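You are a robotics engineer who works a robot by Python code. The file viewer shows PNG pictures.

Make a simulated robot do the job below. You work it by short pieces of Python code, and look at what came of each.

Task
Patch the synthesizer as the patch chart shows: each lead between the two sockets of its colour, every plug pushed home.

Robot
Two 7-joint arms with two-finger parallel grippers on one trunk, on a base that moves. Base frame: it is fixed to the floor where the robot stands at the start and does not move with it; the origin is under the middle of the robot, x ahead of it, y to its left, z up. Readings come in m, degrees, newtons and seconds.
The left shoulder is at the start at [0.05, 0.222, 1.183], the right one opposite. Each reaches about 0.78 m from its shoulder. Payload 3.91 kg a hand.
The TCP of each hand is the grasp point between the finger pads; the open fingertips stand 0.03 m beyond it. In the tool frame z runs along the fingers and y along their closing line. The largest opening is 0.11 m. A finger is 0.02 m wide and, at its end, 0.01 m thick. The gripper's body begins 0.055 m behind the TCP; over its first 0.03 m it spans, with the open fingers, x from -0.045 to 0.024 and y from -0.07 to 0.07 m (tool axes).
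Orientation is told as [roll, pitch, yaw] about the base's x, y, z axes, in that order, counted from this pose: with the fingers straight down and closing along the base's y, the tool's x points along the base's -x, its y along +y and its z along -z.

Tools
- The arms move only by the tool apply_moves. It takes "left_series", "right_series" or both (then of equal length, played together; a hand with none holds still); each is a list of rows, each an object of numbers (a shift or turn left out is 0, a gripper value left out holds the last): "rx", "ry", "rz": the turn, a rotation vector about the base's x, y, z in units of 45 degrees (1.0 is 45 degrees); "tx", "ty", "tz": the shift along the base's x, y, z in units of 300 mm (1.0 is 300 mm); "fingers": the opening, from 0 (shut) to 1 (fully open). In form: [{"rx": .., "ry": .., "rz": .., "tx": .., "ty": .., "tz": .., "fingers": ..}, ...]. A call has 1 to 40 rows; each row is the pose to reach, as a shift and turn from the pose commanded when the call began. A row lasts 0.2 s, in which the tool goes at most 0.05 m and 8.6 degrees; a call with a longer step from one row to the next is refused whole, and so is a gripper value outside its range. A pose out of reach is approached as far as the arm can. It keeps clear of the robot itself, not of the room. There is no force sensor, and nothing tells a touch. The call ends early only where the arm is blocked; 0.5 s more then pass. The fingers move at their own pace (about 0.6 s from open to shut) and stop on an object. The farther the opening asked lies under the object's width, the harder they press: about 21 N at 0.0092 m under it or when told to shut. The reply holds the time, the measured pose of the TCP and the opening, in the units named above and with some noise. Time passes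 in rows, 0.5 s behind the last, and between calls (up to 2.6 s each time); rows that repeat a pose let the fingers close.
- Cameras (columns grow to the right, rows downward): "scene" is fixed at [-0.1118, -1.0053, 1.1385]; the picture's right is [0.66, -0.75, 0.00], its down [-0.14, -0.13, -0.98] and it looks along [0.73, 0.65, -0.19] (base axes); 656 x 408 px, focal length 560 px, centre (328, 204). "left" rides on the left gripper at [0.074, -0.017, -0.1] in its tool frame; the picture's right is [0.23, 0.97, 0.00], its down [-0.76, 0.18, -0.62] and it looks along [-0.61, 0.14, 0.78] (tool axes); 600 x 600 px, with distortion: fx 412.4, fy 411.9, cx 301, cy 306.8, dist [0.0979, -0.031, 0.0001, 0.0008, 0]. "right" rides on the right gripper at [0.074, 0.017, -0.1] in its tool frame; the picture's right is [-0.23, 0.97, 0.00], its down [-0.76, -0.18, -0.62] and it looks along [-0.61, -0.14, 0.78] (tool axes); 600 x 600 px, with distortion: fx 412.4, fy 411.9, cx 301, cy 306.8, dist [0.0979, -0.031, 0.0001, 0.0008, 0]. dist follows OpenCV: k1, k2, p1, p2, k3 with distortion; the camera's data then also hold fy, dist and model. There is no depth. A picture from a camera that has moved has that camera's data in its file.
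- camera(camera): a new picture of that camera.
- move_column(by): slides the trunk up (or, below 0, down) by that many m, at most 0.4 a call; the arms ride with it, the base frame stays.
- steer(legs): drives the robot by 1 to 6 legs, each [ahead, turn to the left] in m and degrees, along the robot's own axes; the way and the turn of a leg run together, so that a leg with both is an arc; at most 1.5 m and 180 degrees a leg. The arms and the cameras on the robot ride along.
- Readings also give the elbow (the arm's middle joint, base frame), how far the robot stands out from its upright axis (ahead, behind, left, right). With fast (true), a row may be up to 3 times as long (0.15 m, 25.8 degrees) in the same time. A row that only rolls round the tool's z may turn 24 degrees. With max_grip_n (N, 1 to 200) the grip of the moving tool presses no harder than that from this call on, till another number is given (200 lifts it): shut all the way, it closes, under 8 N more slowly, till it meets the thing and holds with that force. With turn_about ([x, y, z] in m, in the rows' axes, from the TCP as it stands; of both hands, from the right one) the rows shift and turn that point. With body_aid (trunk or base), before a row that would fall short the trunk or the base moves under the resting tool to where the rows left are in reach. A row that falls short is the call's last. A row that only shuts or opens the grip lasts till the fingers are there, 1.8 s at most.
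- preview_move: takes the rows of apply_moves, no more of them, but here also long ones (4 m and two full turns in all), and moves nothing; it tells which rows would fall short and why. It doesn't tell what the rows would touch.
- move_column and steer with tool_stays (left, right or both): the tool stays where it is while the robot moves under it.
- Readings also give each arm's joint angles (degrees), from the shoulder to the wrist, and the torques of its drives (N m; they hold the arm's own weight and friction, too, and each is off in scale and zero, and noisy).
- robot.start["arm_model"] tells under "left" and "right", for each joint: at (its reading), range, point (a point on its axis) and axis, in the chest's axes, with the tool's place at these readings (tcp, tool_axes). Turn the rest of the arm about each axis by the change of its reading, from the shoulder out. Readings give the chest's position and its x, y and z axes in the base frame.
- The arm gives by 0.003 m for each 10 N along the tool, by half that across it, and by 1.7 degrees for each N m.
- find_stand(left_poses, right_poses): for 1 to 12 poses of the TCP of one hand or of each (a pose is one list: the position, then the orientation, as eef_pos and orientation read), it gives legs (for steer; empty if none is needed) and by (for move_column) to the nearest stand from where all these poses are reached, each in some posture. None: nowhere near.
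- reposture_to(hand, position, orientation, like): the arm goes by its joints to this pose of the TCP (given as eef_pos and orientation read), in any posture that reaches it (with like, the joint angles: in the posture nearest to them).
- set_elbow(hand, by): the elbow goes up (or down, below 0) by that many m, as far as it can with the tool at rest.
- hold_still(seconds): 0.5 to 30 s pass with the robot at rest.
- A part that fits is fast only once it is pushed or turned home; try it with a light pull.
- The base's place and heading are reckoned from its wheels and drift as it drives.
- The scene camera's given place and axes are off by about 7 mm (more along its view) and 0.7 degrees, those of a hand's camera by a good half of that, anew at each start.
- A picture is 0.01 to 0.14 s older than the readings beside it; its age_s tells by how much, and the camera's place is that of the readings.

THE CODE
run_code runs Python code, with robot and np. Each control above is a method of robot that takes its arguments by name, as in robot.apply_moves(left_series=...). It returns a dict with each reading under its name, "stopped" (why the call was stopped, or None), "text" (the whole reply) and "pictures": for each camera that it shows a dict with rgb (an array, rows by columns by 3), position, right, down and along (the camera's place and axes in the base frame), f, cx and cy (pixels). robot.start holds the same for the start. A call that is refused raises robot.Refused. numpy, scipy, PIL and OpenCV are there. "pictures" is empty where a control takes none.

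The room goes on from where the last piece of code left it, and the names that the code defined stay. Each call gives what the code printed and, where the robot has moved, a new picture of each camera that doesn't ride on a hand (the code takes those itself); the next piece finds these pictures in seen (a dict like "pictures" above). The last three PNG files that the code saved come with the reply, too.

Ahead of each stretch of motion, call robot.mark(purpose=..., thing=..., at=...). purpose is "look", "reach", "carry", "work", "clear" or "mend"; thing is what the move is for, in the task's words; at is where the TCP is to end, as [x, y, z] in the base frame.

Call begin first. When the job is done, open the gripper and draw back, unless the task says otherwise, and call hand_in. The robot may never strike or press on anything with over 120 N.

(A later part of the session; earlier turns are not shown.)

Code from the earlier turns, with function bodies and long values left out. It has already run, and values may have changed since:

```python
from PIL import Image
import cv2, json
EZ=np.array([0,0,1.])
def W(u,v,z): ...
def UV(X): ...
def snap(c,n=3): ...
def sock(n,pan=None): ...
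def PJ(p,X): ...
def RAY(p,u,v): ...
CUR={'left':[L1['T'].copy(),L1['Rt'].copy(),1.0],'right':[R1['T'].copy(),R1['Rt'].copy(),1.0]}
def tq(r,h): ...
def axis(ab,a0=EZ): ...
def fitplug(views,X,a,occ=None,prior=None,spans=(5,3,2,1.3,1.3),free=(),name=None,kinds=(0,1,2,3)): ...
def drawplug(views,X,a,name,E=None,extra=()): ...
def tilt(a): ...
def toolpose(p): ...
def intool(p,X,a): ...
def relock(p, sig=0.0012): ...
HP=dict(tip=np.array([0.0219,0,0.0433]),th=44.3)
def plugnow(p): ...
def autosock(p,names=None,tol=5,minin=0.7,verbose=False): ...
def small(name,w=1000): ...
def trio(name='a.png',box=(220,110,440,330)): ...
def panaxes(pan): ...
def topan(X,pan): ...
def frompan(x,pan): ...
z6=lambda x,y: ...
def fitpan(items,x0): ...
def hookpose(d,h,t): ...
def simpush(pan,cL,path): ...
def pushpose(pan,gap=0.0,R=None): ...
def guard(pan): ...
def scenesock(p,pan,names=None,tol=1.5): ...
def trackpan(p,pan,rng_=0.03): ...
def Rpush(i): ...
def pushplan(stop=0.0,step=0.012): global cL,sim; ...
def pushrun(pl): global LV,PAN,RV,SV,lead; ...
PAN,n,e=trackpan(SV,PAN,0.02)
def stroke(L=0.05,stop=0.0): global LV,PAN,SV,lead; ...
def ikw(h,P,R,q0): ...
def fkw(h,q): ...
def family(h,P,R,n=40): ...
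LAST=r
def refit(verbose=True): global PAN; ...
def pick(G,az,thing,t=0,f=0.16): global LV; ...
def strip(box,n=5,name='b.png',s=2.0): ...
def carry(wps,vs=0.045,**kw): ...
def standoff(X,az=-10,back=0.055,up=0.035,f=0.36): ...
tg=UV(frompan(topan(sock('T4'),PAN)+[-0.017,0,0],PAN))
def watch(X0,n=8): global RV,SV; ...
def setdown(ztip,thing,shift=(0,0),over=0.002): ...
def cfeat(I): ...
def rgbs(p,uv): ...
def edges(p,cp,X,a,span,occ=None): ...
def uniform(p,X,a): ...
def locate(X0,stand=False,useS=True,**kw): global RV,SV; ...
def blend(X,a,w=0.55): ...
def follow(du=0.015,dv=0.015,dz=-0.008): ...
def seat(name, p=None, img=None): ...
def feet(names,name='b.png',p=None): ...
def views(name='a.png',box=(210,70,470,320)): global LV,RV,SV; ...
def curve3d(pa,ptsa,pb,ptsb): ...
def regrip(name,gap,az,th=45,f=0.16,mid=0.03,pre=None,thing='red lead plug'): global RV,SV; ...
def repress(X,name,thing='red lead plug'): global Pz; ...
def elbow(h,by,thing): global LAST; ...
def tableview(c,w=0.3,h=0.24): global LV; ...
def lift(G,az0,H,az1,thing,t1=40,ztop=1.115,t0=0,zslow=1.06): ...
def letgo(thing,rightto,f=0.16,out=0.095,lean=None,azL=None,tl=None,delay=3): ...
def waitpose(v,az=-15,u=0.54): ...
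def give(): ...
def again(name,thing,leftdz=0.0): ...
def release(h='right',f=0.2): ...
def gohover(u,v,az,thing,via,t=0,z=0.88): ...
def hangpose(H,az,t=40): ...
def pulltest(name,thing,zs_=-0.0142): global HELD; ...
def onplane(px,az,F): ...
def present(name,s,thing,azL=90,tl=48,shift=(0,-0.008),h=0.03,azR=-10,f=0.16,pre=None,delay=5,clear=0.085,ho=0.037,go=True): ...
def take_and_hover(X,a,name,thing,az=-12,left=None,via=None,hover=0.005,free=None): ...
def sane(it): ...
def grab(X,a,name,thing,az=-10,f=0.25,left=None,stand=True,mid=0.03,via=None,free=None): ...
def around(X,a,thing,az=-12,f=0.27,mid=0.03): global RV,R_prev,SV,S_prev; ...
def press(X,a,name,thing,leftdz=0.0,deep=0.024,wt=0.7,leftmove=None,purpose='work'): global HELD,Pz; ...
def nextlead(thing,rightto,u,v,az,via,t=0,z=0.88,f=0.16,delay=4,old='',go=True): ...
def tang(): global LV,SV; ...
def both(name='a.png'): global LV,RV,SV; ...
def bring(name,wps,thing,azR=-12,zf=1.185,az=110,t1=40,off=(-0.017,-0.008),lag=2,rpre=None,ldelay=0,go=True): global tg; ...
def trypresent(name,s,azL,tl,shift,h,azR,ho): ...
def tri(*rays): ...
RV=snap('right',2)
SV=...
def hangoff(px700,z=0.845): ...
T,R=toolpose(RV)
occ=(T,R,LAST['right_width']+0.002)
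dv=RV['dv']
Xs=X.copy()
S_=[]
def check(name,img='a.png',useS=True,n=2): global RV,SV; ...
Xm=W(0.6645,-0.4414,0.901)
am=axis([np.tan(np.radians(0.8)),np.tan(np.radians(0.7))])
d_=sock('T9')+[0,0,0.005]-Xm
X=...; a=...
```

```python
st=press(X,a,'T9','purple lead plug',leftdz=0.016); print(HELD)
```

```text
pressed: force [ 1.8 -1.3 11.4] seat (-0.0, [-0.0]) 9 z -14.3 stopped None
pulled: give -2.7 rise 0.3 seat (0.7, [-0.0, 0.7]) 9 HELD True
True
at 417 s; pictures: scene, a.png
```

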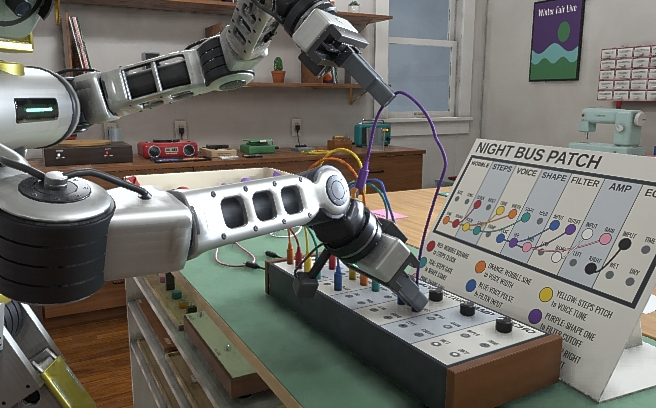

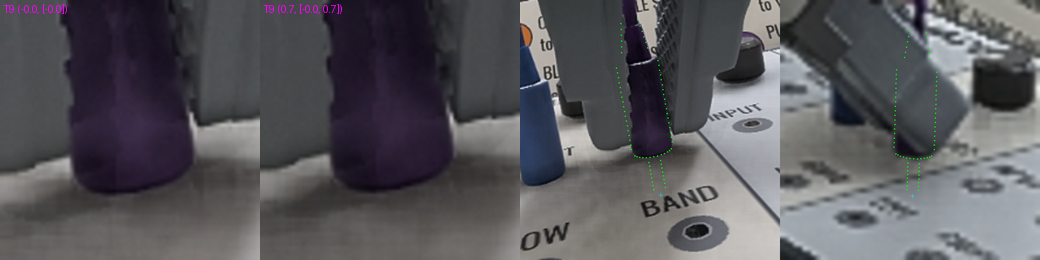

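```python
P,R,_=CUR['left']; F=P+0.03*R[:,2]; print(UV(onplane((362,175),110,F)-F))
args=dict(azL=88,tl=58,shift=(-0.028,-0.012),h=0.04,azR=-15,ho=0.045)
t=trypresent('B6',0.084,**args); print(t)
if t.startswith('every'):
    tgt=present('B6',0.084,'purple lead plug',delay=7,**args)
    if tgt is not None: views('b.png',box=(240,90,500,330)); X,a=locate(tgt); print((UV(X-sock('B6'))*1000).round(1))
```

```text
[-0.0217  0.0258 -0.0962]
every row is in reach
right t 421.1 uv [ 0.5158 -0.3439  0.9768] err mm [-1.3  0.9  0.1] deg [ 0.15  0.27 -0.43] w 0.0393 q [72.2, 51.5, -71.4, 127.4, -126.2, 66.5, -135.2] elbow [ 0.17 -0.55  1.06]
left t 421.1 uv [ 0.6035 -0.3551  1.0404] err mm [-0.6  1.2  0. ] deg [-0.1  -0.05  0.28] w 0.0031 q [87.2, 21.4, -82.3, 98.1, -128.5, 49.9, 44.5] elbow [0.6  0.08 1.11]
[(2.83, -11.1), (2.7, -3.2), (2.69, -1.0), (2.75, 5.3)]
lock (14, [0.5, 0.7, 0.2, -0.5, 0.6, 0.5], 0.15) (0.89, 1.38) {'n': [68, 44], 'med': [0.32, 0.34], 'sig': [0.37, 0.1, 0.17], 'siga': [1.0, 0.2]}
tip [ 0.621  -0.3548  0.8886] over panel 28.1 tilt [-11.1  -5.7] moves px [[0.0, -0.0], [0.0, -0.0], [0.0, -0.0]]
[ -5.1 -29.1  28.1]
at 422 s; pictures: scene, b.png, a.png
```

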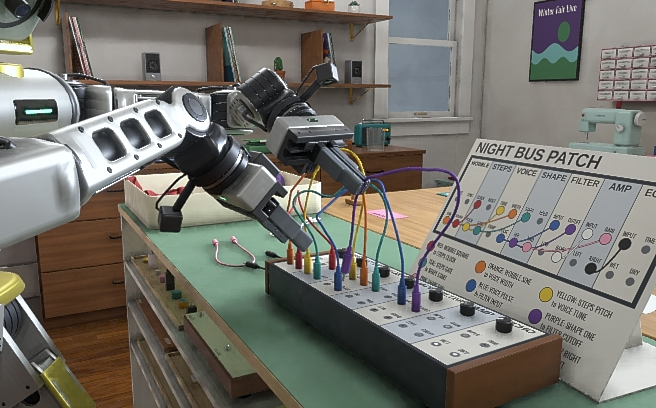

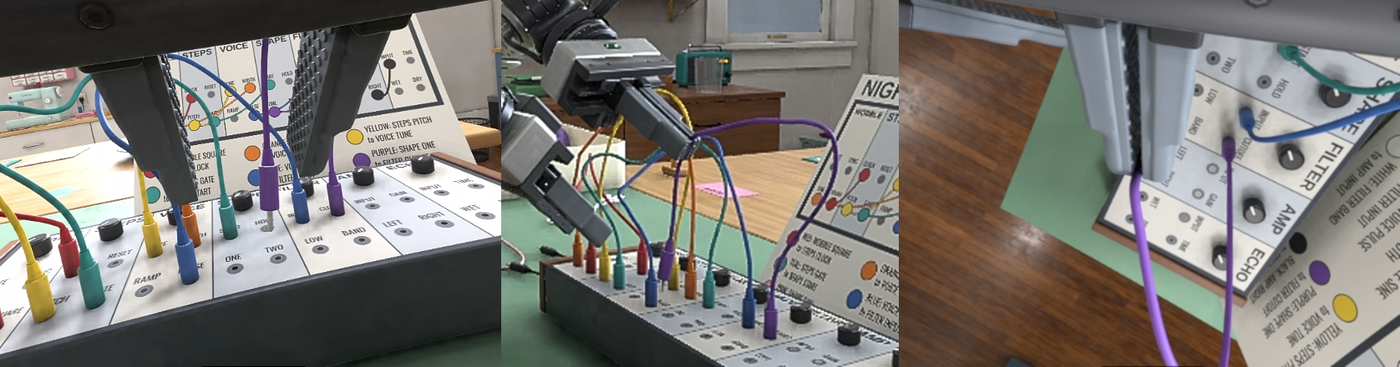

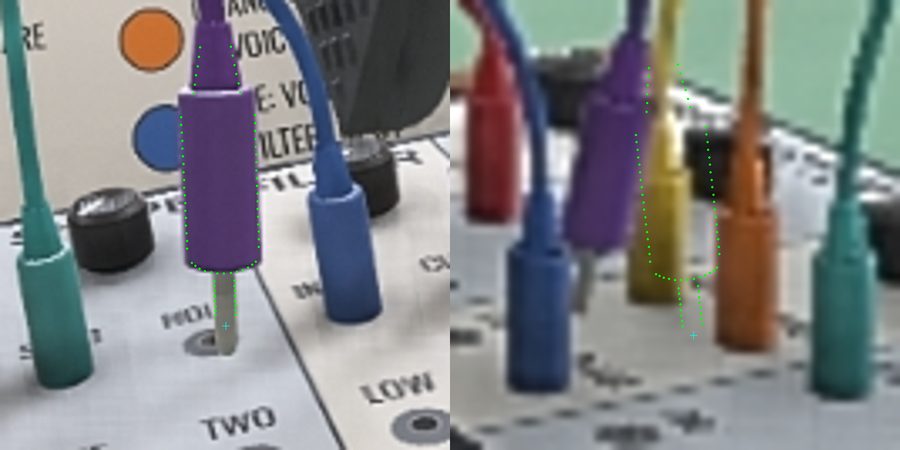

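```python
def bycolour(p,rgbref,X0,rad):
    # centre of the blob of that hue nearest to where the barrel is expected
    q=PJ(p,X0+0.027*EZ)[0]; hsv=cv2.cvtColor(p['rgb'],cv2.COLOR_RGB2HSV).astype(int)
    return q,hsv
RV=snap('right',2);SV=snap('scene',3); autosock(RV); relock(RV); T,R=toolpose(RV)
X0,e=tri(RAY(RV,274,162),RAY(SV,346.5,278.3)); print(UV(X0),e)
X,a,info=fitplug([RV,SV],X0,axis([0.1,-0.1]),occ=(T,R,LAST['right_width']+0.002),spans=(4,3,2,1.3)); print(UV(X),tilt(a),info,(UV(X-sock('B6'))*1000).round(1))
drawplug([RV,SV],X,a,'a.png'); small('a.png',900)
```

```text
[ 0.6042 -0.3532  0.8952] [2.7, 2.7]
[ 0.6011 -0.3529  0.8944] [ 3.4 -7.5] {'n': [75, 66], 'med': [0.15, 0.23], 'sig': [0.47, 0.08, 0.09], 'siga': [1.0, 0.2]} [-24.9 -27.2  34. ]
at 422 s; pictures: a.png
```

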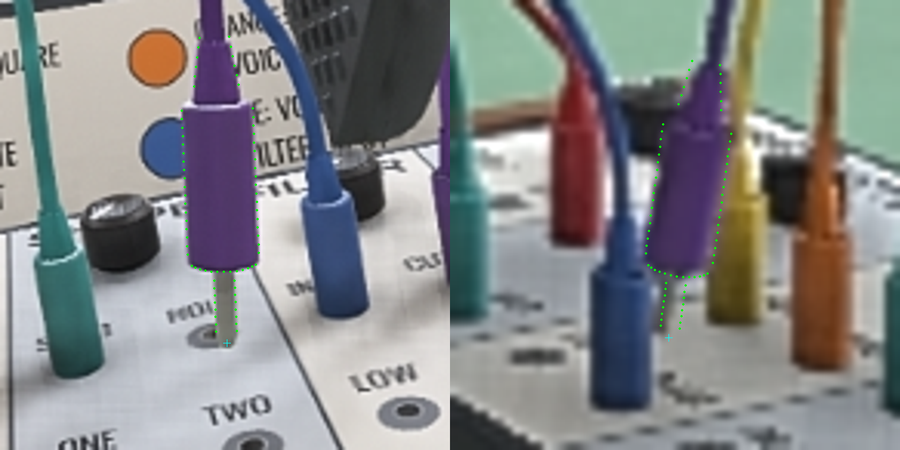

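```python
X,a=grab(X,a,'B6','purple lead plug',az=-14,f=0.25,stand=False,mid=0.04,via=[sock('B6')+W(-0.006,-0.005,0.02)],free=0.10)
LV=snap('left',1); trio('b.png',box=(240,90,500,330)); small('b.png',1400)
```

```text
right t 423.1 uv [ 0.5892 -0.361   0.9408] err mm [ 0.5 -0.4 -0. ] deg [0.04 0.12 0.24] w 0.0279 q [70.3, 42.4, -72.9, 105.3, -117.3, 56.4, -147.6] elbow [ 0.21 -0.53  1.05]
lock (9, [0.7, -0.0, 0.2, -0.4, -0.0, 0.7], 0.17) {'n': [71], 'med': [0.11], 'sig': [0.9, 0.05, 0.26], 'siga': [1.7, 0.1]} moved [-0.6 -0.3  0.1] {'tip': [23.1, -0.7, 42.3], 'theta': 46.5, 'side': -0.3, 'up': 31.8, 'z0': 20.5, 'y': -0.82}
joint {'n': [72, 37], 'med': [0.12, 0.16], 'sig': [0.26, 0.05, 0.1], 'siga': [0.9, 0.1]} {'tip': [23.6, -0.6, 41.9], 'theta': 48.5, 'side': -0.5, 'up': 31.5, 'z0': 21.1, 'y': -0.87}
right t 426.1 uv [ 0.6102 -0.3275  0.9118] err mm [-0.1 -0.2  0.4] deg [ 0.06 -0.32  0.05] w 0.0104 q [65.6, 36.3, -76.4, 106.3, -139.2, 54.3, -138.0] elbow [ 0.23 -0.51  1.02]
left t 426.1 uv [ 0.5763 -0.2751  1.0945] err mm [-1.5  0.6  1.1] deg [-0.1  -0.05  0.18] w 0.0324 q [91.4, 34.4, -76.9, 116.8, -122.2, 57.9, 47.4] elbow [0.61 0.15 1.13]
lock (8, [0.5, 0.9, 0.4, -0.2, 0.6, 0.4], 0.23) {'n': [50, 35], 'med': [0.14, 0.18], 'sig': [0.26, 0.05, 0.13], 'siga': [1.0, 0.1]}
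tip-socket mm [-0.45  0.64  5.84] pred [-0.23  0.22  5.82] tilt [-0.3 -0.4] {'tip': [23.7, 0.4, 41.8], 'theta': 48.5, 'side': -0.3, 'up': 31.6, 'z0': 20.8, 'y': 0.29}
at 426 s; pictures: scene, a.png, b.png
```

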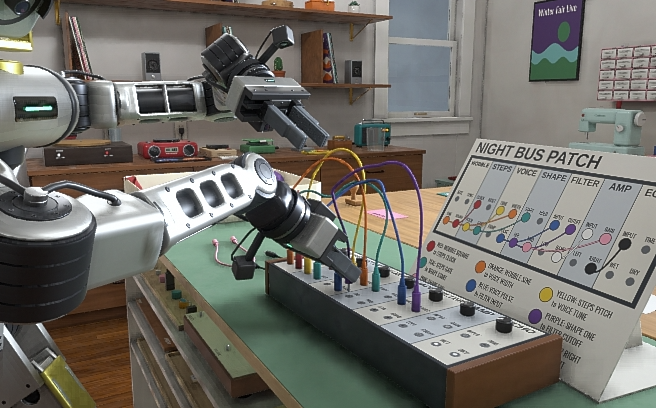

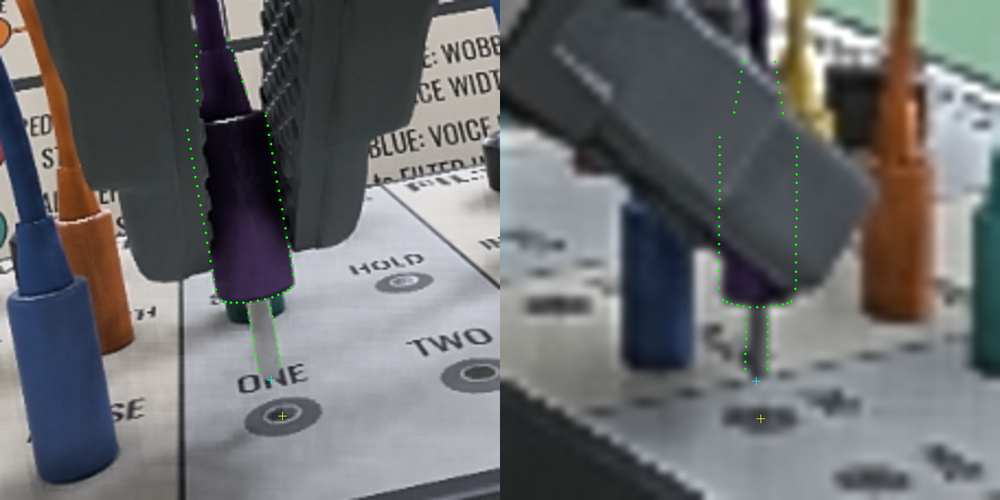

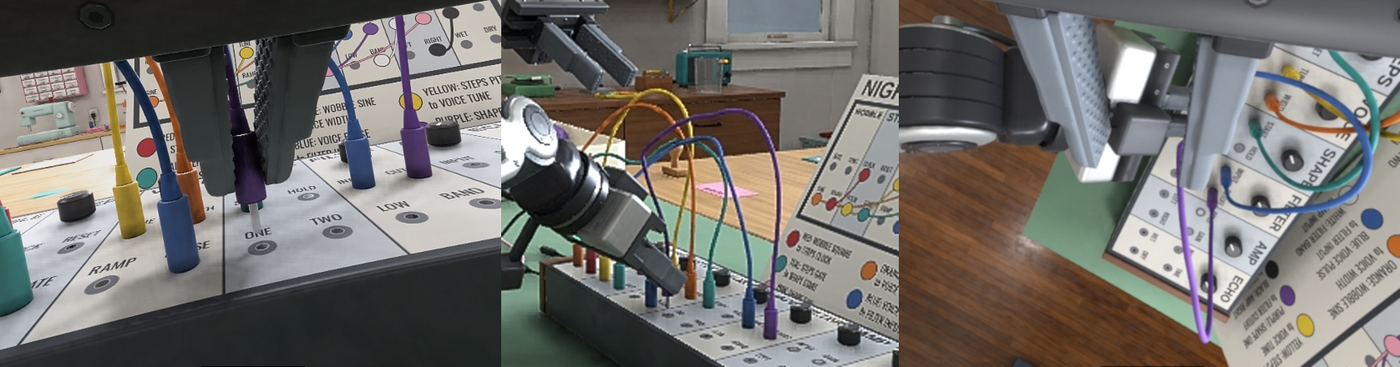

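```python
X,a=blend(X,a,0.8); st=press(X,a,'B6','purple lead plug'); print(HELD)
```

```text
pressed: force [-0.7 -1.7 15.2] seat (0.6, [-0.0, 0.6]) 5 z -14.2 stopped None
pulled: give -2.7 rise 0.3 seat (0.7, [0.1, 0.7]) 6 HELD True
True
at 429 s; pictures: scene, a.png
```

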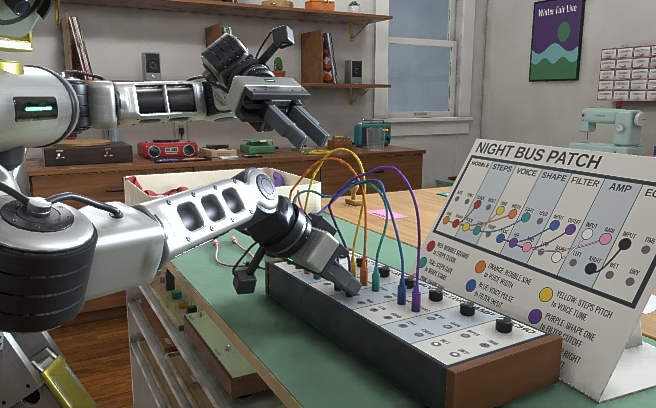

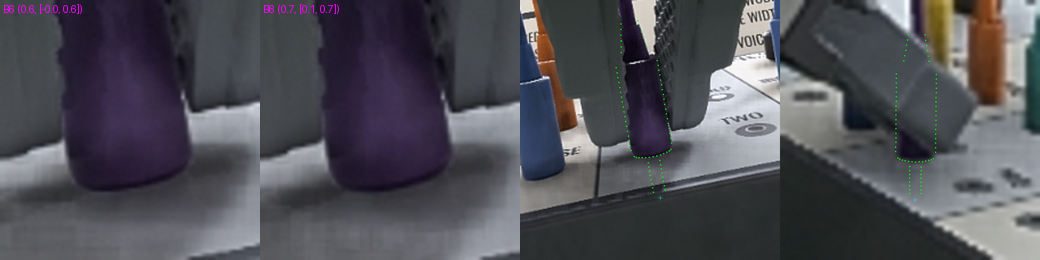

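```python
ok=nextlead('white lead',[waitpose(-0.37,-16,0.545),waitpose(-0.51,-22,0.545)],0.845,0.275,36,[(0.58,-0.06,1.11,78,34),(0.74,0.17,1.01,50,5)],t=5,z=0.885)
if ok: tableview((0.87,0.31),0.26,0.26)
```

```text
right t 434.6 uv [ 0.5225 -0.5098  0.9706] err mm [-1.3 -0.5 -0.6] deg [ 0.16 -0.17  0.21] w 0.0399 q [70.5, 64.2, -69.2, 108.0, -110.8, 52.3, -160.1] elbow [ 0.11 -0.55  1.08]
left t 434.6 uv [0.8438 0.2723 0.9136] err mm [ 0.2 -0.5 -1.3] deg [-0.1   0.3  -0.19] w 0.0324 q [82.4, 68.5, -81.6, 55.1, -97.5, 88.0, -109.5] elbow [0.55 0.31 1.11]
at 435 s; pictures: scene, a.png
```

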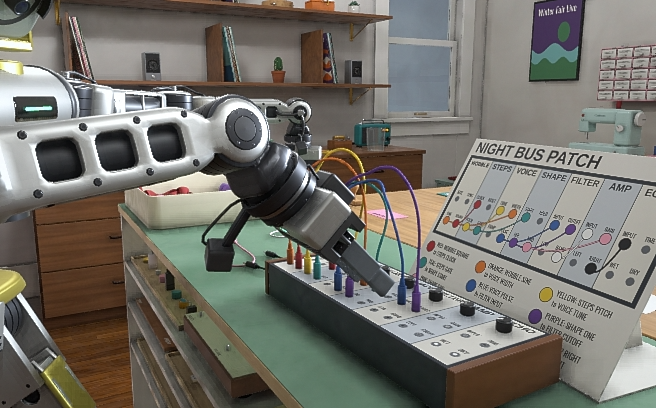

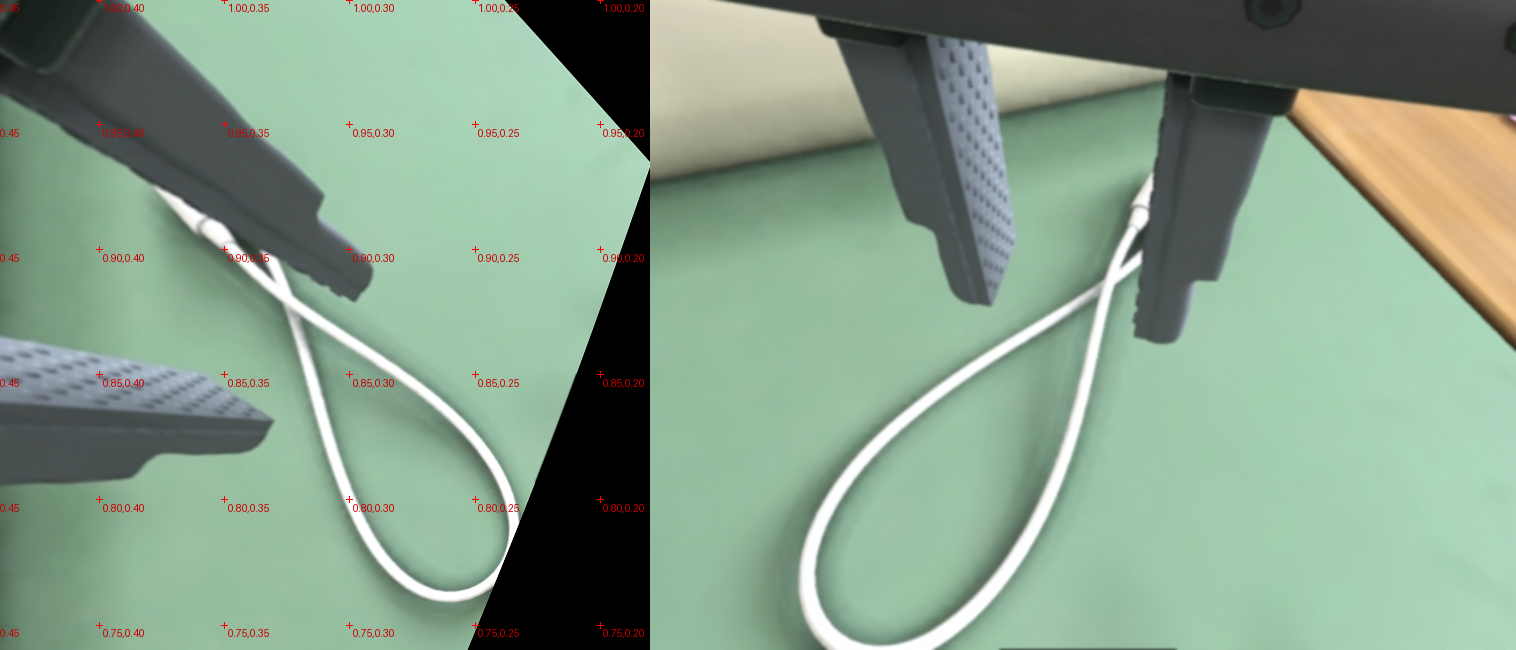

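```python
G=W(0.8505,0.2805,0)
w=pick(G,35,'white lead',t=4)
if w and 0.002<w<0.0045:
    ok=lift(G,35,(0.78,0.22),88,'white lead',t1=40,ztop=1.115,t0=-4)
    if ok:
        SV=snap('scene',1); LV=snap('left',1)
        A=cv2.resize(SV['rgb'][60:290,150:380],(700,700),interpolation=cv2.INTER_CUBIC); B=cv2.resize(LV['rgb'][::-1,::-1],(700,700)); Image.fromarray(np.hstack([A,B])).save('b.png')
```

```text
left t 436.2 uv [0.8474 0.2794 0.8309] err mm [-1.9  0.6  0.7] deg [ 0.25 -0.19 -0.09] w 0.0179 q [71.9, 64.4, -82.3, 47.2, -93.7, 76.7, -114.0] elbow [0.56 0.3  1.08]
force [ 2.  -2.2 -2.4]
width 0.003
left t 442.0 uv [0.7601 0.275  1.1376] err mm [-1.6 -1.3 -0.4] deg [0.5  0.06 0.04] w 0.0032 q [93.2, 87.5, -57.0, 66.5, -68.3, 103.5, -54.0] elbow [0.48 0.38 1.13]
at 442 s; pictures: scene, a.png, b.png
```

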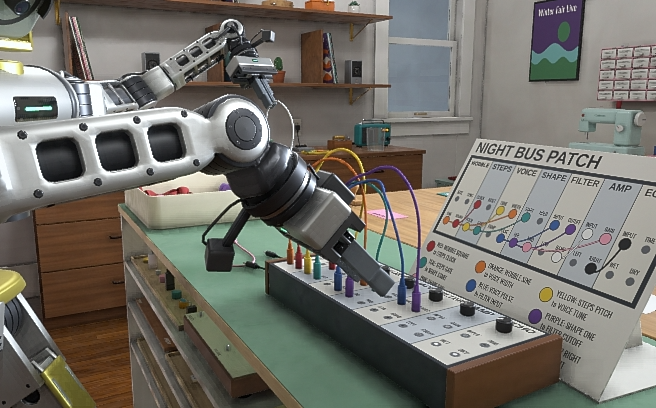

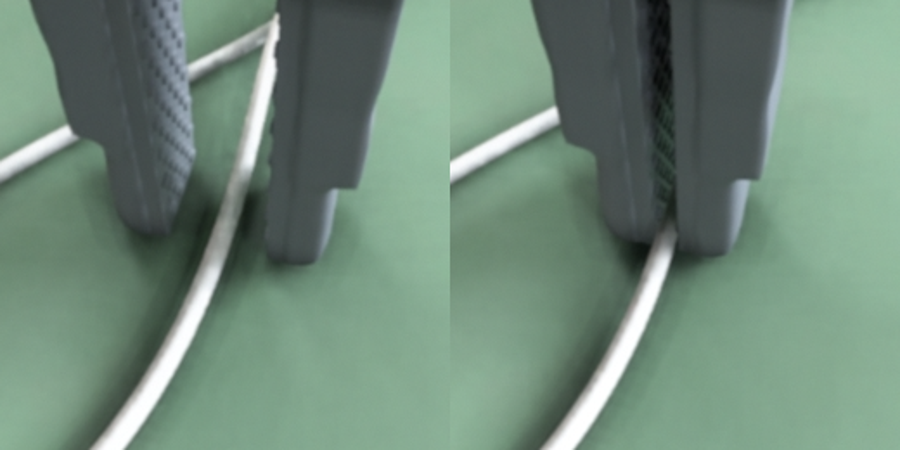

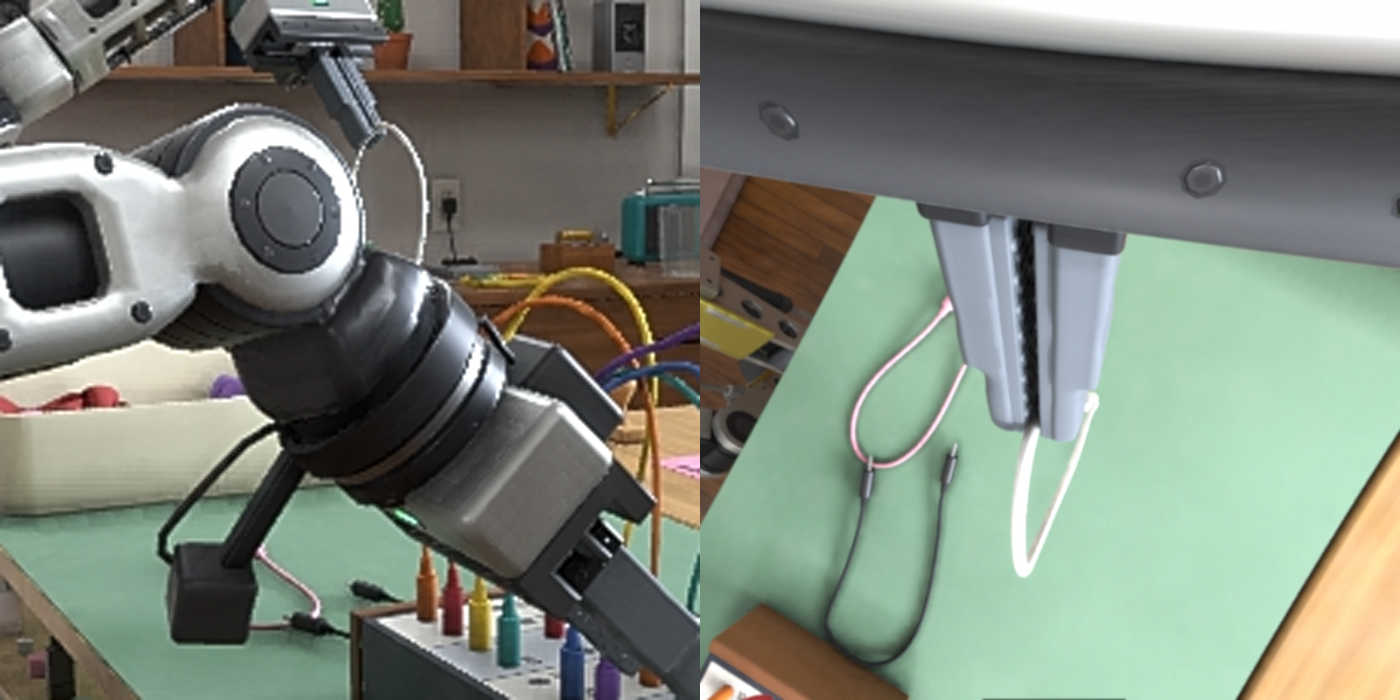

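```python
print(hangoff((392,400)))
HD=0.033
wps=[(0.68,0.13,1.19,96,42),(0.60,0.0,1.245,104,44),(0.57,-0.15,1.245,110,46),(0.57,-0.345,1.23,110,49),(0.625,-0.45,1.205,110,50)]
ok=bring('T10',wps,'white lead',azR=-21,zf=1.18,az=110,t1=50,off=(-0.02,-0.014))
if ok: o=watch(W(tg[0],tg[1],0.89),4); LV=snap('left',1); trio('a.png',box=(290,40,510,320)); small('a.png',1400)
```

```text
(np.float64(88.0), np.float64(0.0296), np.float64(-0.0046))
left t 451.8 uv [ 0.6187 -0.4176  1.1998] err mm [-1.   0.4  0.5] deg [-0.2   0.27  0.12] w 0.0032 q [111.4, -4.3, -80.2, 59.4, -110.6, 71.6, 46.8] elbow [ 0.53 -0.03  1.23]
right t 451.8 uv [ 0.5798 -0.4596  0.9451] err mm [ 0.2 -0.1 -1.6] deg [ 0.2  -0.08 -0.29] w 0.0399 q [71.4, 51.2, -73.4, 102.9, -120.7, 53.3, -151.1] elbow [ 0.17 -0.54  1.06]
[[ 637.7 -450.3  881.6   -4.   -12.     0.5    1. ]
 [ 655.  -446.6  919.3   12.    12.     0.6    1. ]
 [ 686.9 -446.5  916.2   12.    12.     0.6    1. ]
 [ 655.  -446.6  919.3   12.    12.     0.6    1. ]]
at 464 s; pictures: scene, a.png
```

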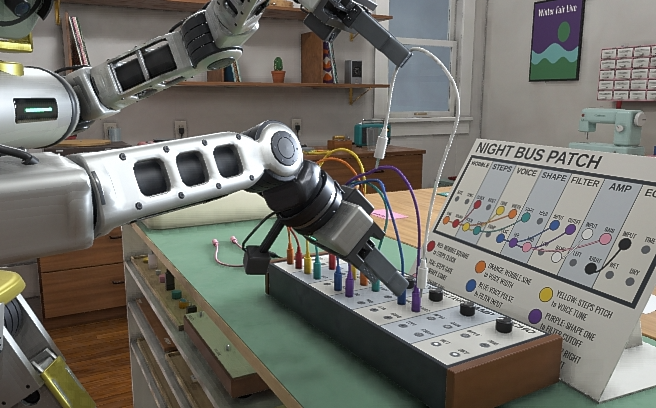

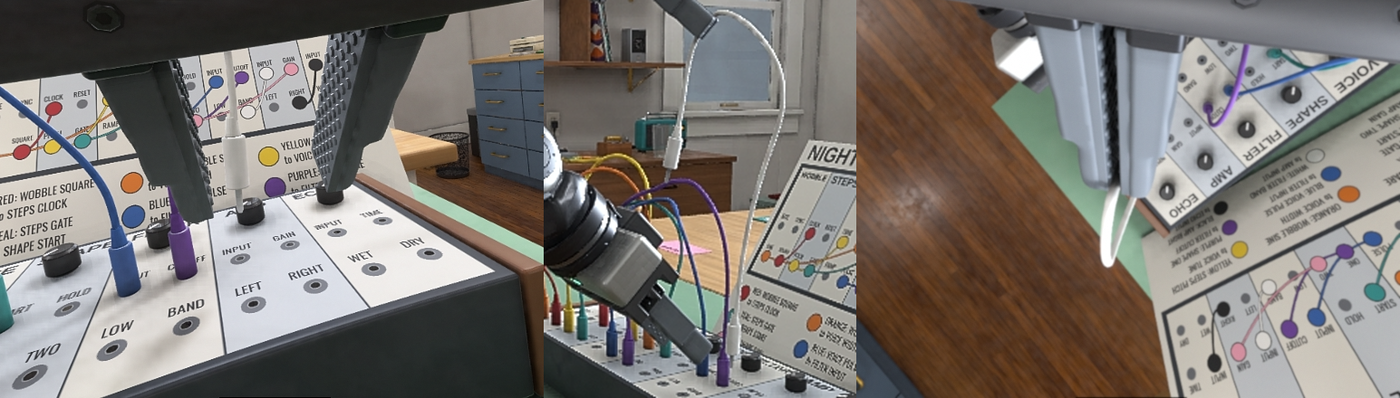

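```python
T,R=toolpose(RV)
X0,e=tri(RAY(RV,334,204),RAY(SV,423.2,291.6)); print(UV(X0),e)
X,a,info=fitplug([RV,SV],X0,axis([0.0,0.0]),occ=(T,R,LAST['right_width']+0.002),spans=(4,3,2,1.3)); print(UV(X),tilt(a),info,(UV(X-sock('T10'))*1000).round(1))
drawplug([RV,SV],X,a,'a.png'); small('a.png',900)
P,R,_=CUR['left']; print(UV(P+0.03*R[:,2]))
```

```text
[ 0.6576 -0.4501  0.897 ] [3.1, 3.1]
[ 0.6551 -0.451   0.8949] [ 1.6 -0.9] {'n': [46, 67], 'med': [0.38, 0.32], 'sig': [0.24, 0.1, 0.1], 'siga': [0.6, 0.3]} [-20.3  -4.7  34.4]
[ 0.6345 -0.4356  1.18  ]
at 464 s; pictures: a.png
```

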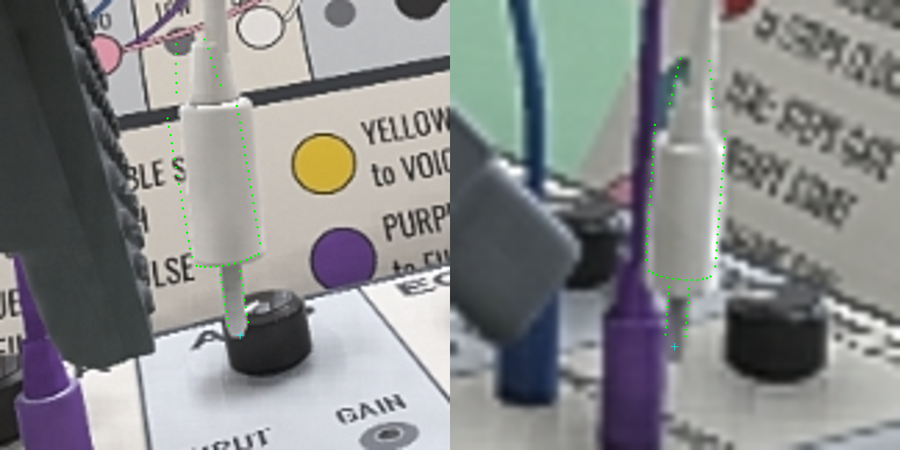

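```python
setdown(0.8945,'white lead',shift=(-0.002,-0.008))
RV=snap('right',3);SV=snap('scene',3); autosock(RV); print(relock(RV)); T,R=toolpose(RV)
X0=W(0.653,-0.459,PAN[2])
def crops(X0,name='a.png',r=(60,32)):
    ims=[]
    for p,rr,rot in ((RV,r[0],True),(SV,r[1],False)):
        q=PJ(p,X0+0.022*EZ)[0]; x,y=int(q[0]),int(q[1]); im=Image.fromarray(p['rgb']).crop((x-rr,y-rr,x+rr,y+rr)).resize((600,600),Image.BICUBIC)
        ims.append(np.array(im.rotate(180) if rot else im)); print('centre',x,y,'scale',300/rr)
    Image.fromarray(np.hstack(ims)).save(name)
crops(X0)
```

```text
(11, [0.6, 0.5, 2.1, 0.8, 0.1, -0.7], 0.18)
centre 311 182 scale 5.0
centre 423 308 scale 9.375
at 467 s; pictures: scene, a.png
```

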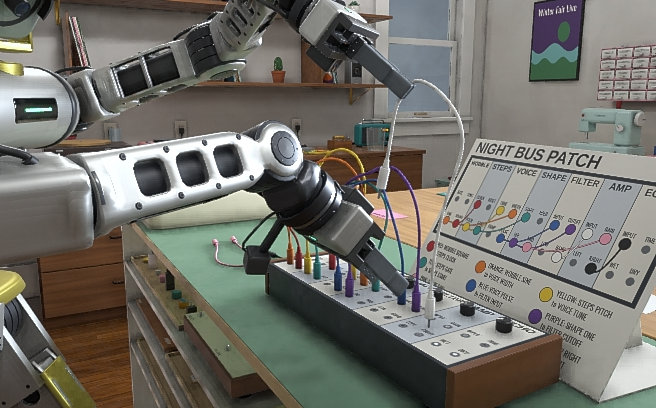

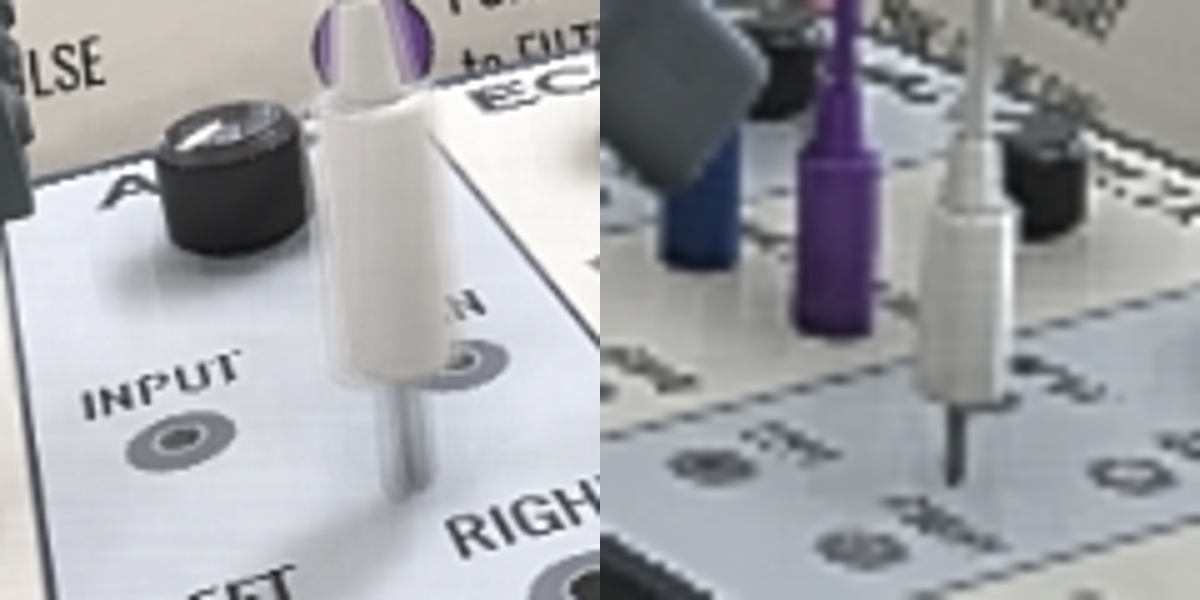

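```python
dv=RV['dv']; Xs=W(0.653,-0.468,PAN[2]); as_=axis([0.02,-0.08])
for i in range(4):
    RV=snap('right',1);SV=snap('scene',1); RV['dv']=dv; best=None
    for k in (-0.003,0,0.003):
        X1,a1,info=fitplug([RV,SV],Xs+W(0,k,0),as_,spans=(6,4,2,1.3),prior=lambda Y,b:(b-as_)/0.05); sc_=sum(info['med'])-0.004*sum(info['n'])
        if best is None or sc_<best[0]: best=(sc_,X1,a1,info)
    _,X,a,info=best; print((UV(X)*1000).round(1),round((X[2]-PAN[2])*1000,1),tilt(a),info)
drawplug([RV,SV],X,a,'a.png'); small('a.png',900)
```

```text
[ 653.3 -468.   860.2] -0.2 [-0.6 -3.4] {'n': [72, 75], 'med': [0.3, 0.28], 'sig': [0.33, 0.08, 0.13], 'siga': [0.6, 0.2]}
[ 653.2 -467.9  860.2] -0.2 [-0.6 -3.4] {'n': [72, 75], 'med': [0.32, 0.3], 'sig': [0.33, 0.08, 0.13], 'siga': [0.6, 0.2]}
[ 653.2 -467.9  860.3] -0.2 [-0.6 -3.4] {'n': [73, 75], 'med': [0.29, 0.29], 'sig': [0.32, 0.08, 0.13], 'siga': [0.6, 0.2]}
[ 653.2 -468.   860.3] -0.2 [-0.6 -3.4] {'n': [73, 75], 'med': [0.3, 0.29], 'sig': [0.33, 0.08, 0.13], 'siga': [0.6, 0.2]}
at 467 s; pictures: a.png
```

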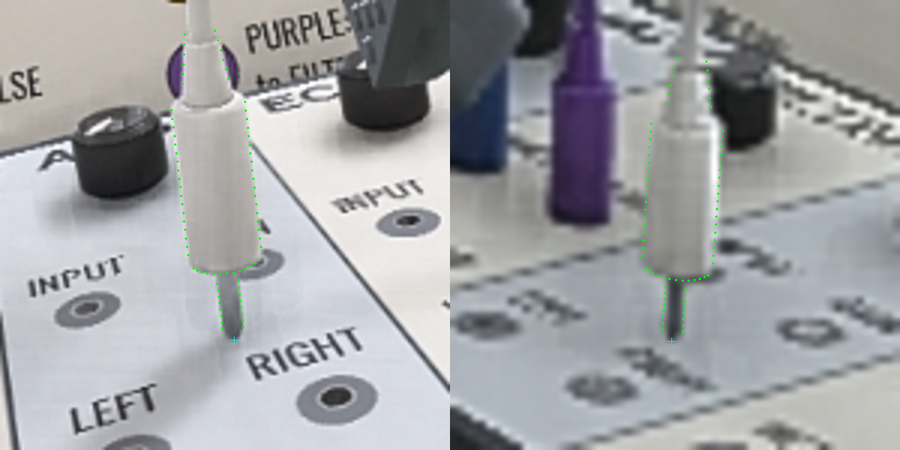

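```python
X[2]=PAN[2]
X,a=grab(X,a,'T10','white lead plug',az=-21,f=0.27)
```

```text
right t 468.5 uv [ 0.6377 -0.4705  0.9049] err mm [ 0.1 -0.1 -1.6] deg [0.17 0.21 0.38] w 0.0294 q [69.6, 41.0, -74.3, 84.1, -115.6, 45.7, -160.8] elbow [ 0.22 -0.53  1.04]
lock (8, [-0.3, 0.6, 1.0, 1.0, -0.5, -0.0], 0.23) {'n': [67], 'med': [0.13], 'sig': [0.91, 0.1, 0.25], 'siga': [1.8, 0.2]} moved [-0.9 -0.3  0.4] {'tip': [22.0, 0.6, 43.0], 'theta': 43.8, 'side': 0.1, 'up': 31.7, 'z0': 20.1, 'y': 0.69}
joint {'n': [70, 36], 'med': [0.14, 0.32], 'sig': [0.33, 0.05, 0.14], 'siga': [1.0, 0.2]} {'tip': [21.6, 0.5, 43.7], 'theta': 43.7, 'side': 0.1, 'up': 31.3, 'z0': 21.1, 'y': 0.59}
right t 470.2 uv [ 0.6611 -0.4448  0.9114] err mm [ 0.3  1.2 -1.1] deg [-0.31  0.01  0.02] w 0.0103 q [72.3, 34.5, -76.1, 81.6, -121.4, 50.3, -156.2] elbow [ 0.25 -0.51  1.05]
lock (6, [-0.8, 0.6, 0.1, 1.3, 0.8, 0.5], 0.2) {'n': [45, 35], 'med': [0.13, 0.32], 'sig': [0.4, 0.07, 0.14], 'siga': [1.1, 0.2]}
tip-socket mm [ 0.55 -0.01  5.32] pred [0.55 0.07 5.22] tilt [0.1 0.6] {'tip': [21.5, -0.1, 43.6], 'theta': 43.9, 'side': 0.3, 'up': 31.0, 'z0': 21.3, 'y': 0.1}
at 470 s; pictures: scene, a.png
```

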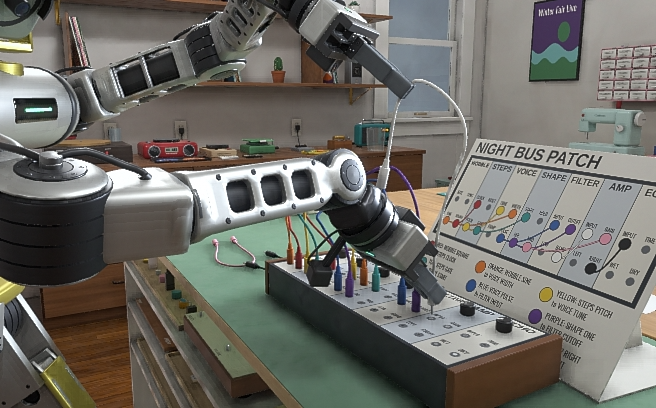

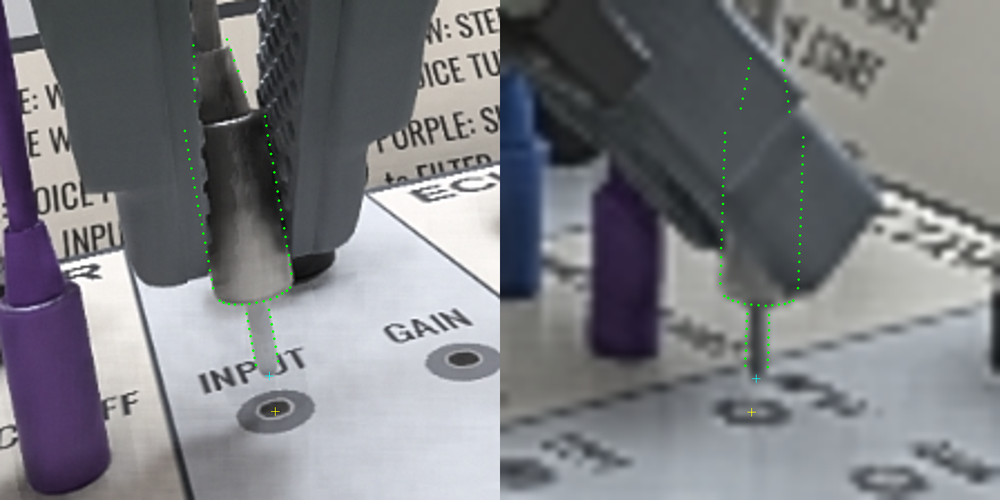

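```python
X,a=blend(X,a,0.7); st=press(X,a,'T10','white lead plug',leftdz=0.008); print(HELD)
```

```text
pressed: force [-2.1 -1.1 11.6] seat (0.5, [-1.4, -0.2, 0.5]) 7 z -14.3 stopped None
pulled: give -2.7 rise 0.3 seat (0.6, [-1.1, -0.2, 0.6]) 7 HELD True
True
at 474 s; pictures: scene, a.png
```

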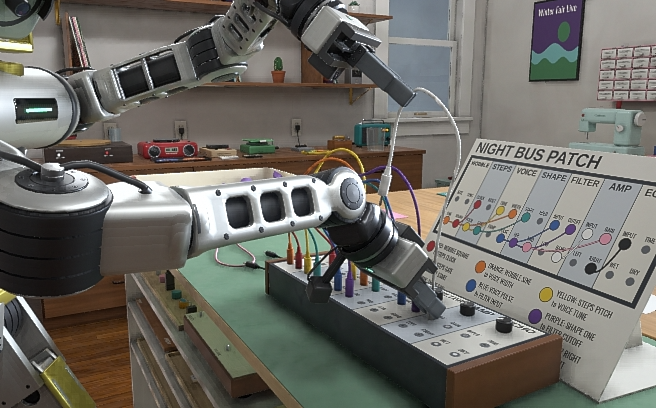

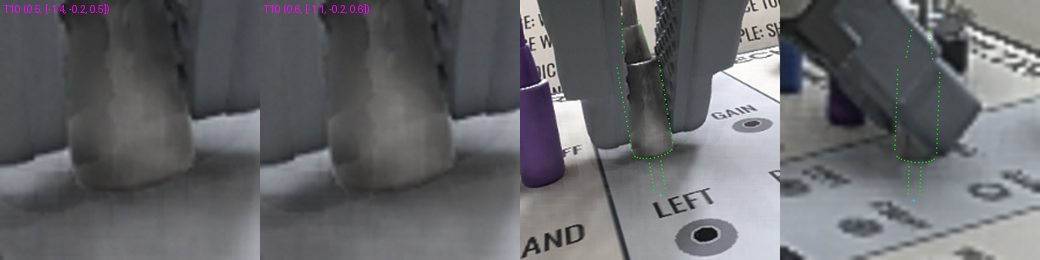

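```python
args=dict(azL=92,tl=56,shift=(-0.026,-0.012),h=0.068,azR=-19,ho=0.035)
t=trypresent('B9',0.088,**args); print(t)
if t.startswith('every'):
    tgt=present('B9',0.088,'white lead plug',delay=7,**args)
    if tgt is not None: views('b.png',box=(270,90,530,330)); crops(tgt,r=(110,50))
```

```text
every row is in reach
right t 477.7 uv [ 0.5225 -0.4281  1.0038] err mm [ 1.2  2.5 -0.9] deg [-0.1  -0.07 -0.17] w 0.0395 q [76.1, 59.6, -69.7, 118.8, -115.1, 61.3, -147.4] elbow [ 0.13 -0.55  1.09]
left t 477.7 uv [ 0.6046 -0.4382  1.0723] err mm [-1.7  0.3 -1. ] deg [-0.2  -0.12  0.07] w 0.0032 q [95.6, 3.8, -86.3, 75.1, -120.9, 49.5, 43.7] elbow [ 0.57 -0.01  1.15]
centre 309 206 scale 2.727272727272727
centre 377 254 scale 6.0
at 478 s; pictures: scene, b.png, a.png
```

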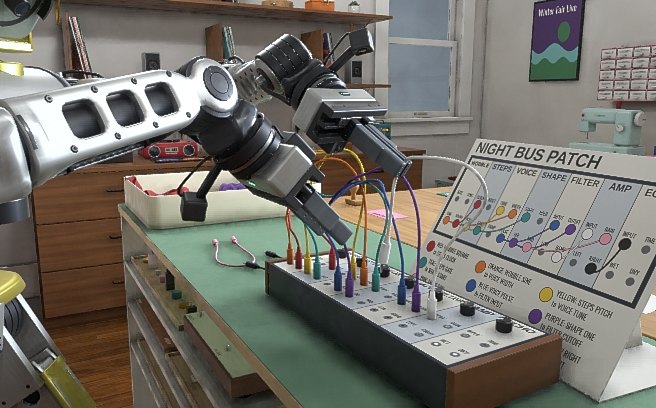

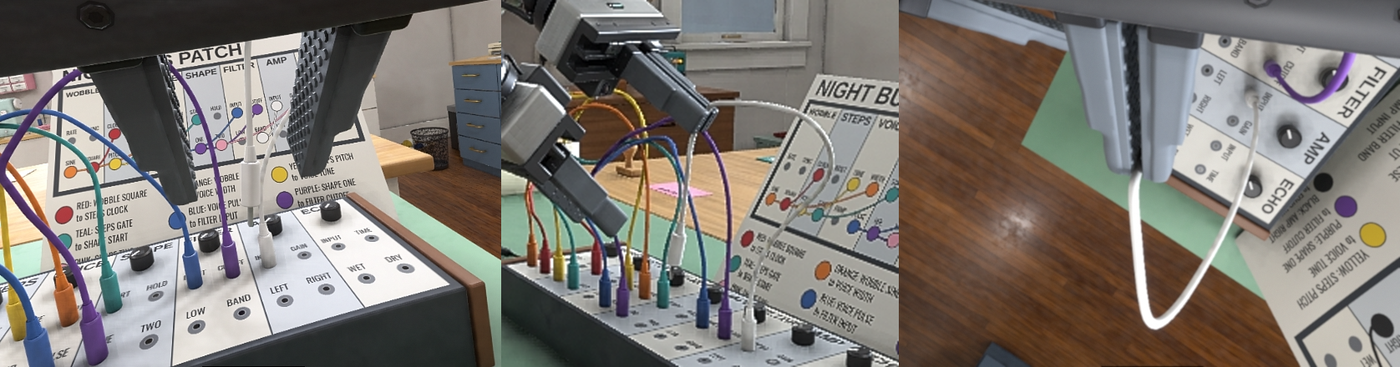

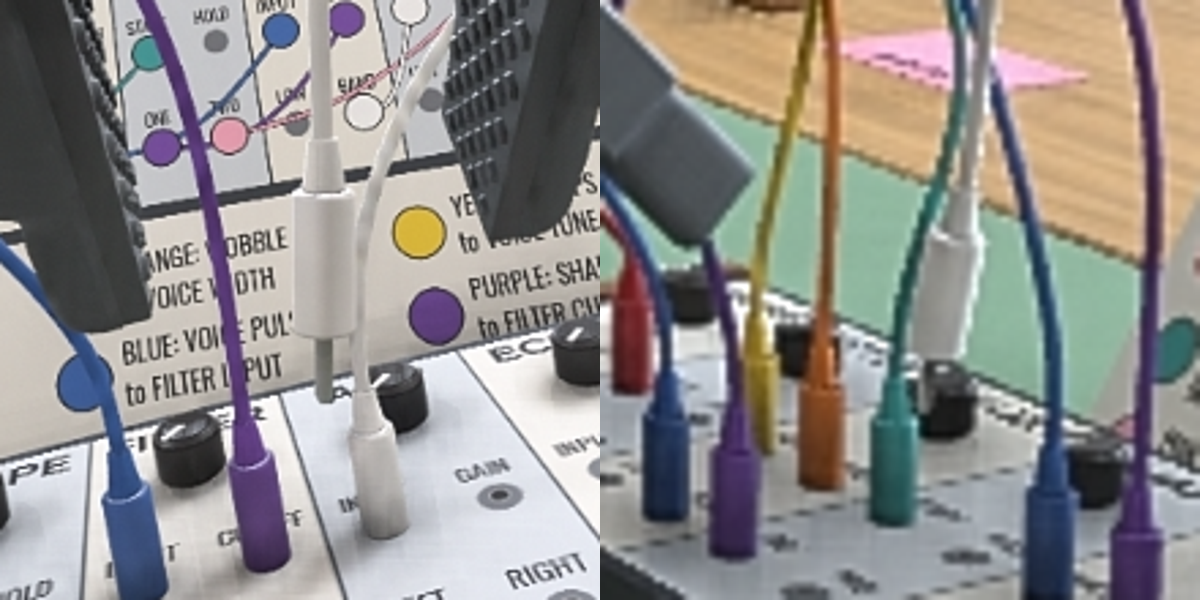

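```python
T,R=toolpose(RV)
X0,e=tri(RAY(RV,299.7,168.1),RAY(SV,380.8,272.2)); print(UV(X0),e)
dv=RV['dv']; as_=axis([0.1,-0.12])
for i in range(3):
    RV=snap('right',1);SV=snap('scene',1); RV['dv']=dv
    X,a,info=fitplug([RV,SV],X0,as_,occ=(T,R,LAST['right_width']+0.002),spans=(4,3,2,1.3),prior=lambda Y,b:(b-as_)/0.06); print(UV(X),tilt(a),info,(UV(X-sock('B9'))*1000).round(1))
drawplug([RV,SV],X,a,'a.png'); small('a.png',900)
```

```text
[ 0.6069 -0.4311  0.9281] [0.2, 0.2]
[ 0.6062 -0.4305  0.9277] [  3.1 -10.3] {'n': [73, 75], 'med': [0.28, 0.35], 'sig': [0.24, 0.09, 0.12], 'siga': [0.6, 0.2]} [-22.3 -13.4  67.3]
[ 0.6063 -0.4306  0.9278] [  3.  -10.3] {'n': [72, 74], 'med': [0.3, 0.34], 'sig': [0.24, 0.08, 0.14], 'siga': [0.6, 0.2]} [-22.3 -13.4  67.3]
[ 0.6062 -0.4306  0.9278] [  3.  -10.3] {'n': [73, 75], 'med': [0.28, 0.32], 'sig': [0.24, 0.09, 0.14], 'siga': [0.6, 0.2]} [-22.3 -13.4  67.3]
at 478 s; pictures: a.png
```

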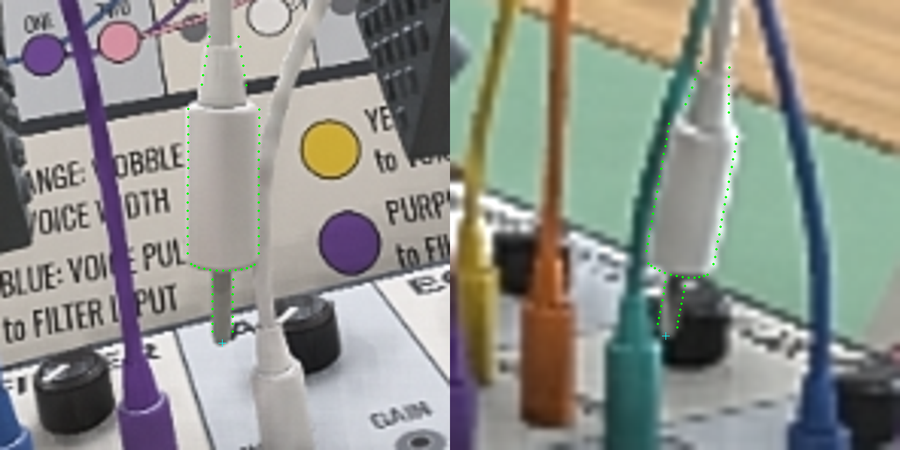

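```python
X,a=grab(X,a,'B9','white lead plug',az=-19,f=0.25,stand=False,mid=0.04,via=[sock('B9')+W(-0.005,-0.002,0.025)],free=0.10)
LV=snap('left',1); trio('b.png',box=(270,90,530,330)); small('b.png',1400)
```

```text
right t 479.6 uv [ 0.592  -0.4407  0.9728] err mm [-1.4 -1.5 -1.1] deg [-0.24 -0.09  0.04] w 0.0274 q [74.1, 47.7, -70.0, 97.2, -105.3, 56.4, -156.9] elbow [ 0.19 -0.54  1.07]
lock (9, [-0.5, -0.0, -0.1, 0.0, -0.0, -1.0], 0.12) {'n': [70], 'med': [0.11], 'sig': [0.9, 0.08, 0.26], 'siga': [1.8, 0.2]} moved [ 1.2 -0.2 -0.2] {'tip': [20.6, 1.0, 44.5], 'theta': 44.3, 'side': 0.1, 'up': 29.4, 'z0': 23.4, 'y': 1.04}
joint {'n': [69, 29], 'med': [0.11, 0.18], 'sig': [0.24, 0.05, 0.14], 'siga': [1.0, 0.1]} {'tip': [20.3, 0.9, 44.8], 'theta': 43.8, 'side': 0.2, 'up': 29.4, 'z0': 23.6, 'y': 1.03}
recentre [-1.1  1.   0.9]
right t 483.0 uv [ 0.6152 -0.4164  0.9119] err mm [ 1.6  1.  -0.6] deg [ 0.27  0.12 -0.09] w 0.0105 q [69.9, 41.6, -76.1, 97.0, -125.4, 52.8, -149.0] elbow [ 0.21 -0.52  1.04]
left t 483.0 uv [ 0.5748 -0.3609  1.1305] err mm [-0.5  0.8  1.3] deg [-0.2  -0.06  0.08] w 0.0322 q [102.2, 16.8, -82.6, 96.9, -117.6, 58.8, 50.7] elbow [0.59 0.06 1.19]
lock (10, [0.7, -0.1, 0.8, -0.7, -0.5, -0.1], 0.17) {'n': [47, 34], 'med': [0.21, 0.16], 'sig': [0.38, 0.07, 0.13], 'siga': [1.2, 0.2]}
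tip-socket mm [0.34 0.08 4.97] pred [0.02 0.05 5.3 ] tilt [-0.  0.] {'tip': [21.5, 0.0, 44.3], 'theta': 43.5, 'side': 0.2, 'up': 31.2, 'z0': 21.8, 'y': 0.14}
at 483 s; pictures: scene, a.png, b.png
```

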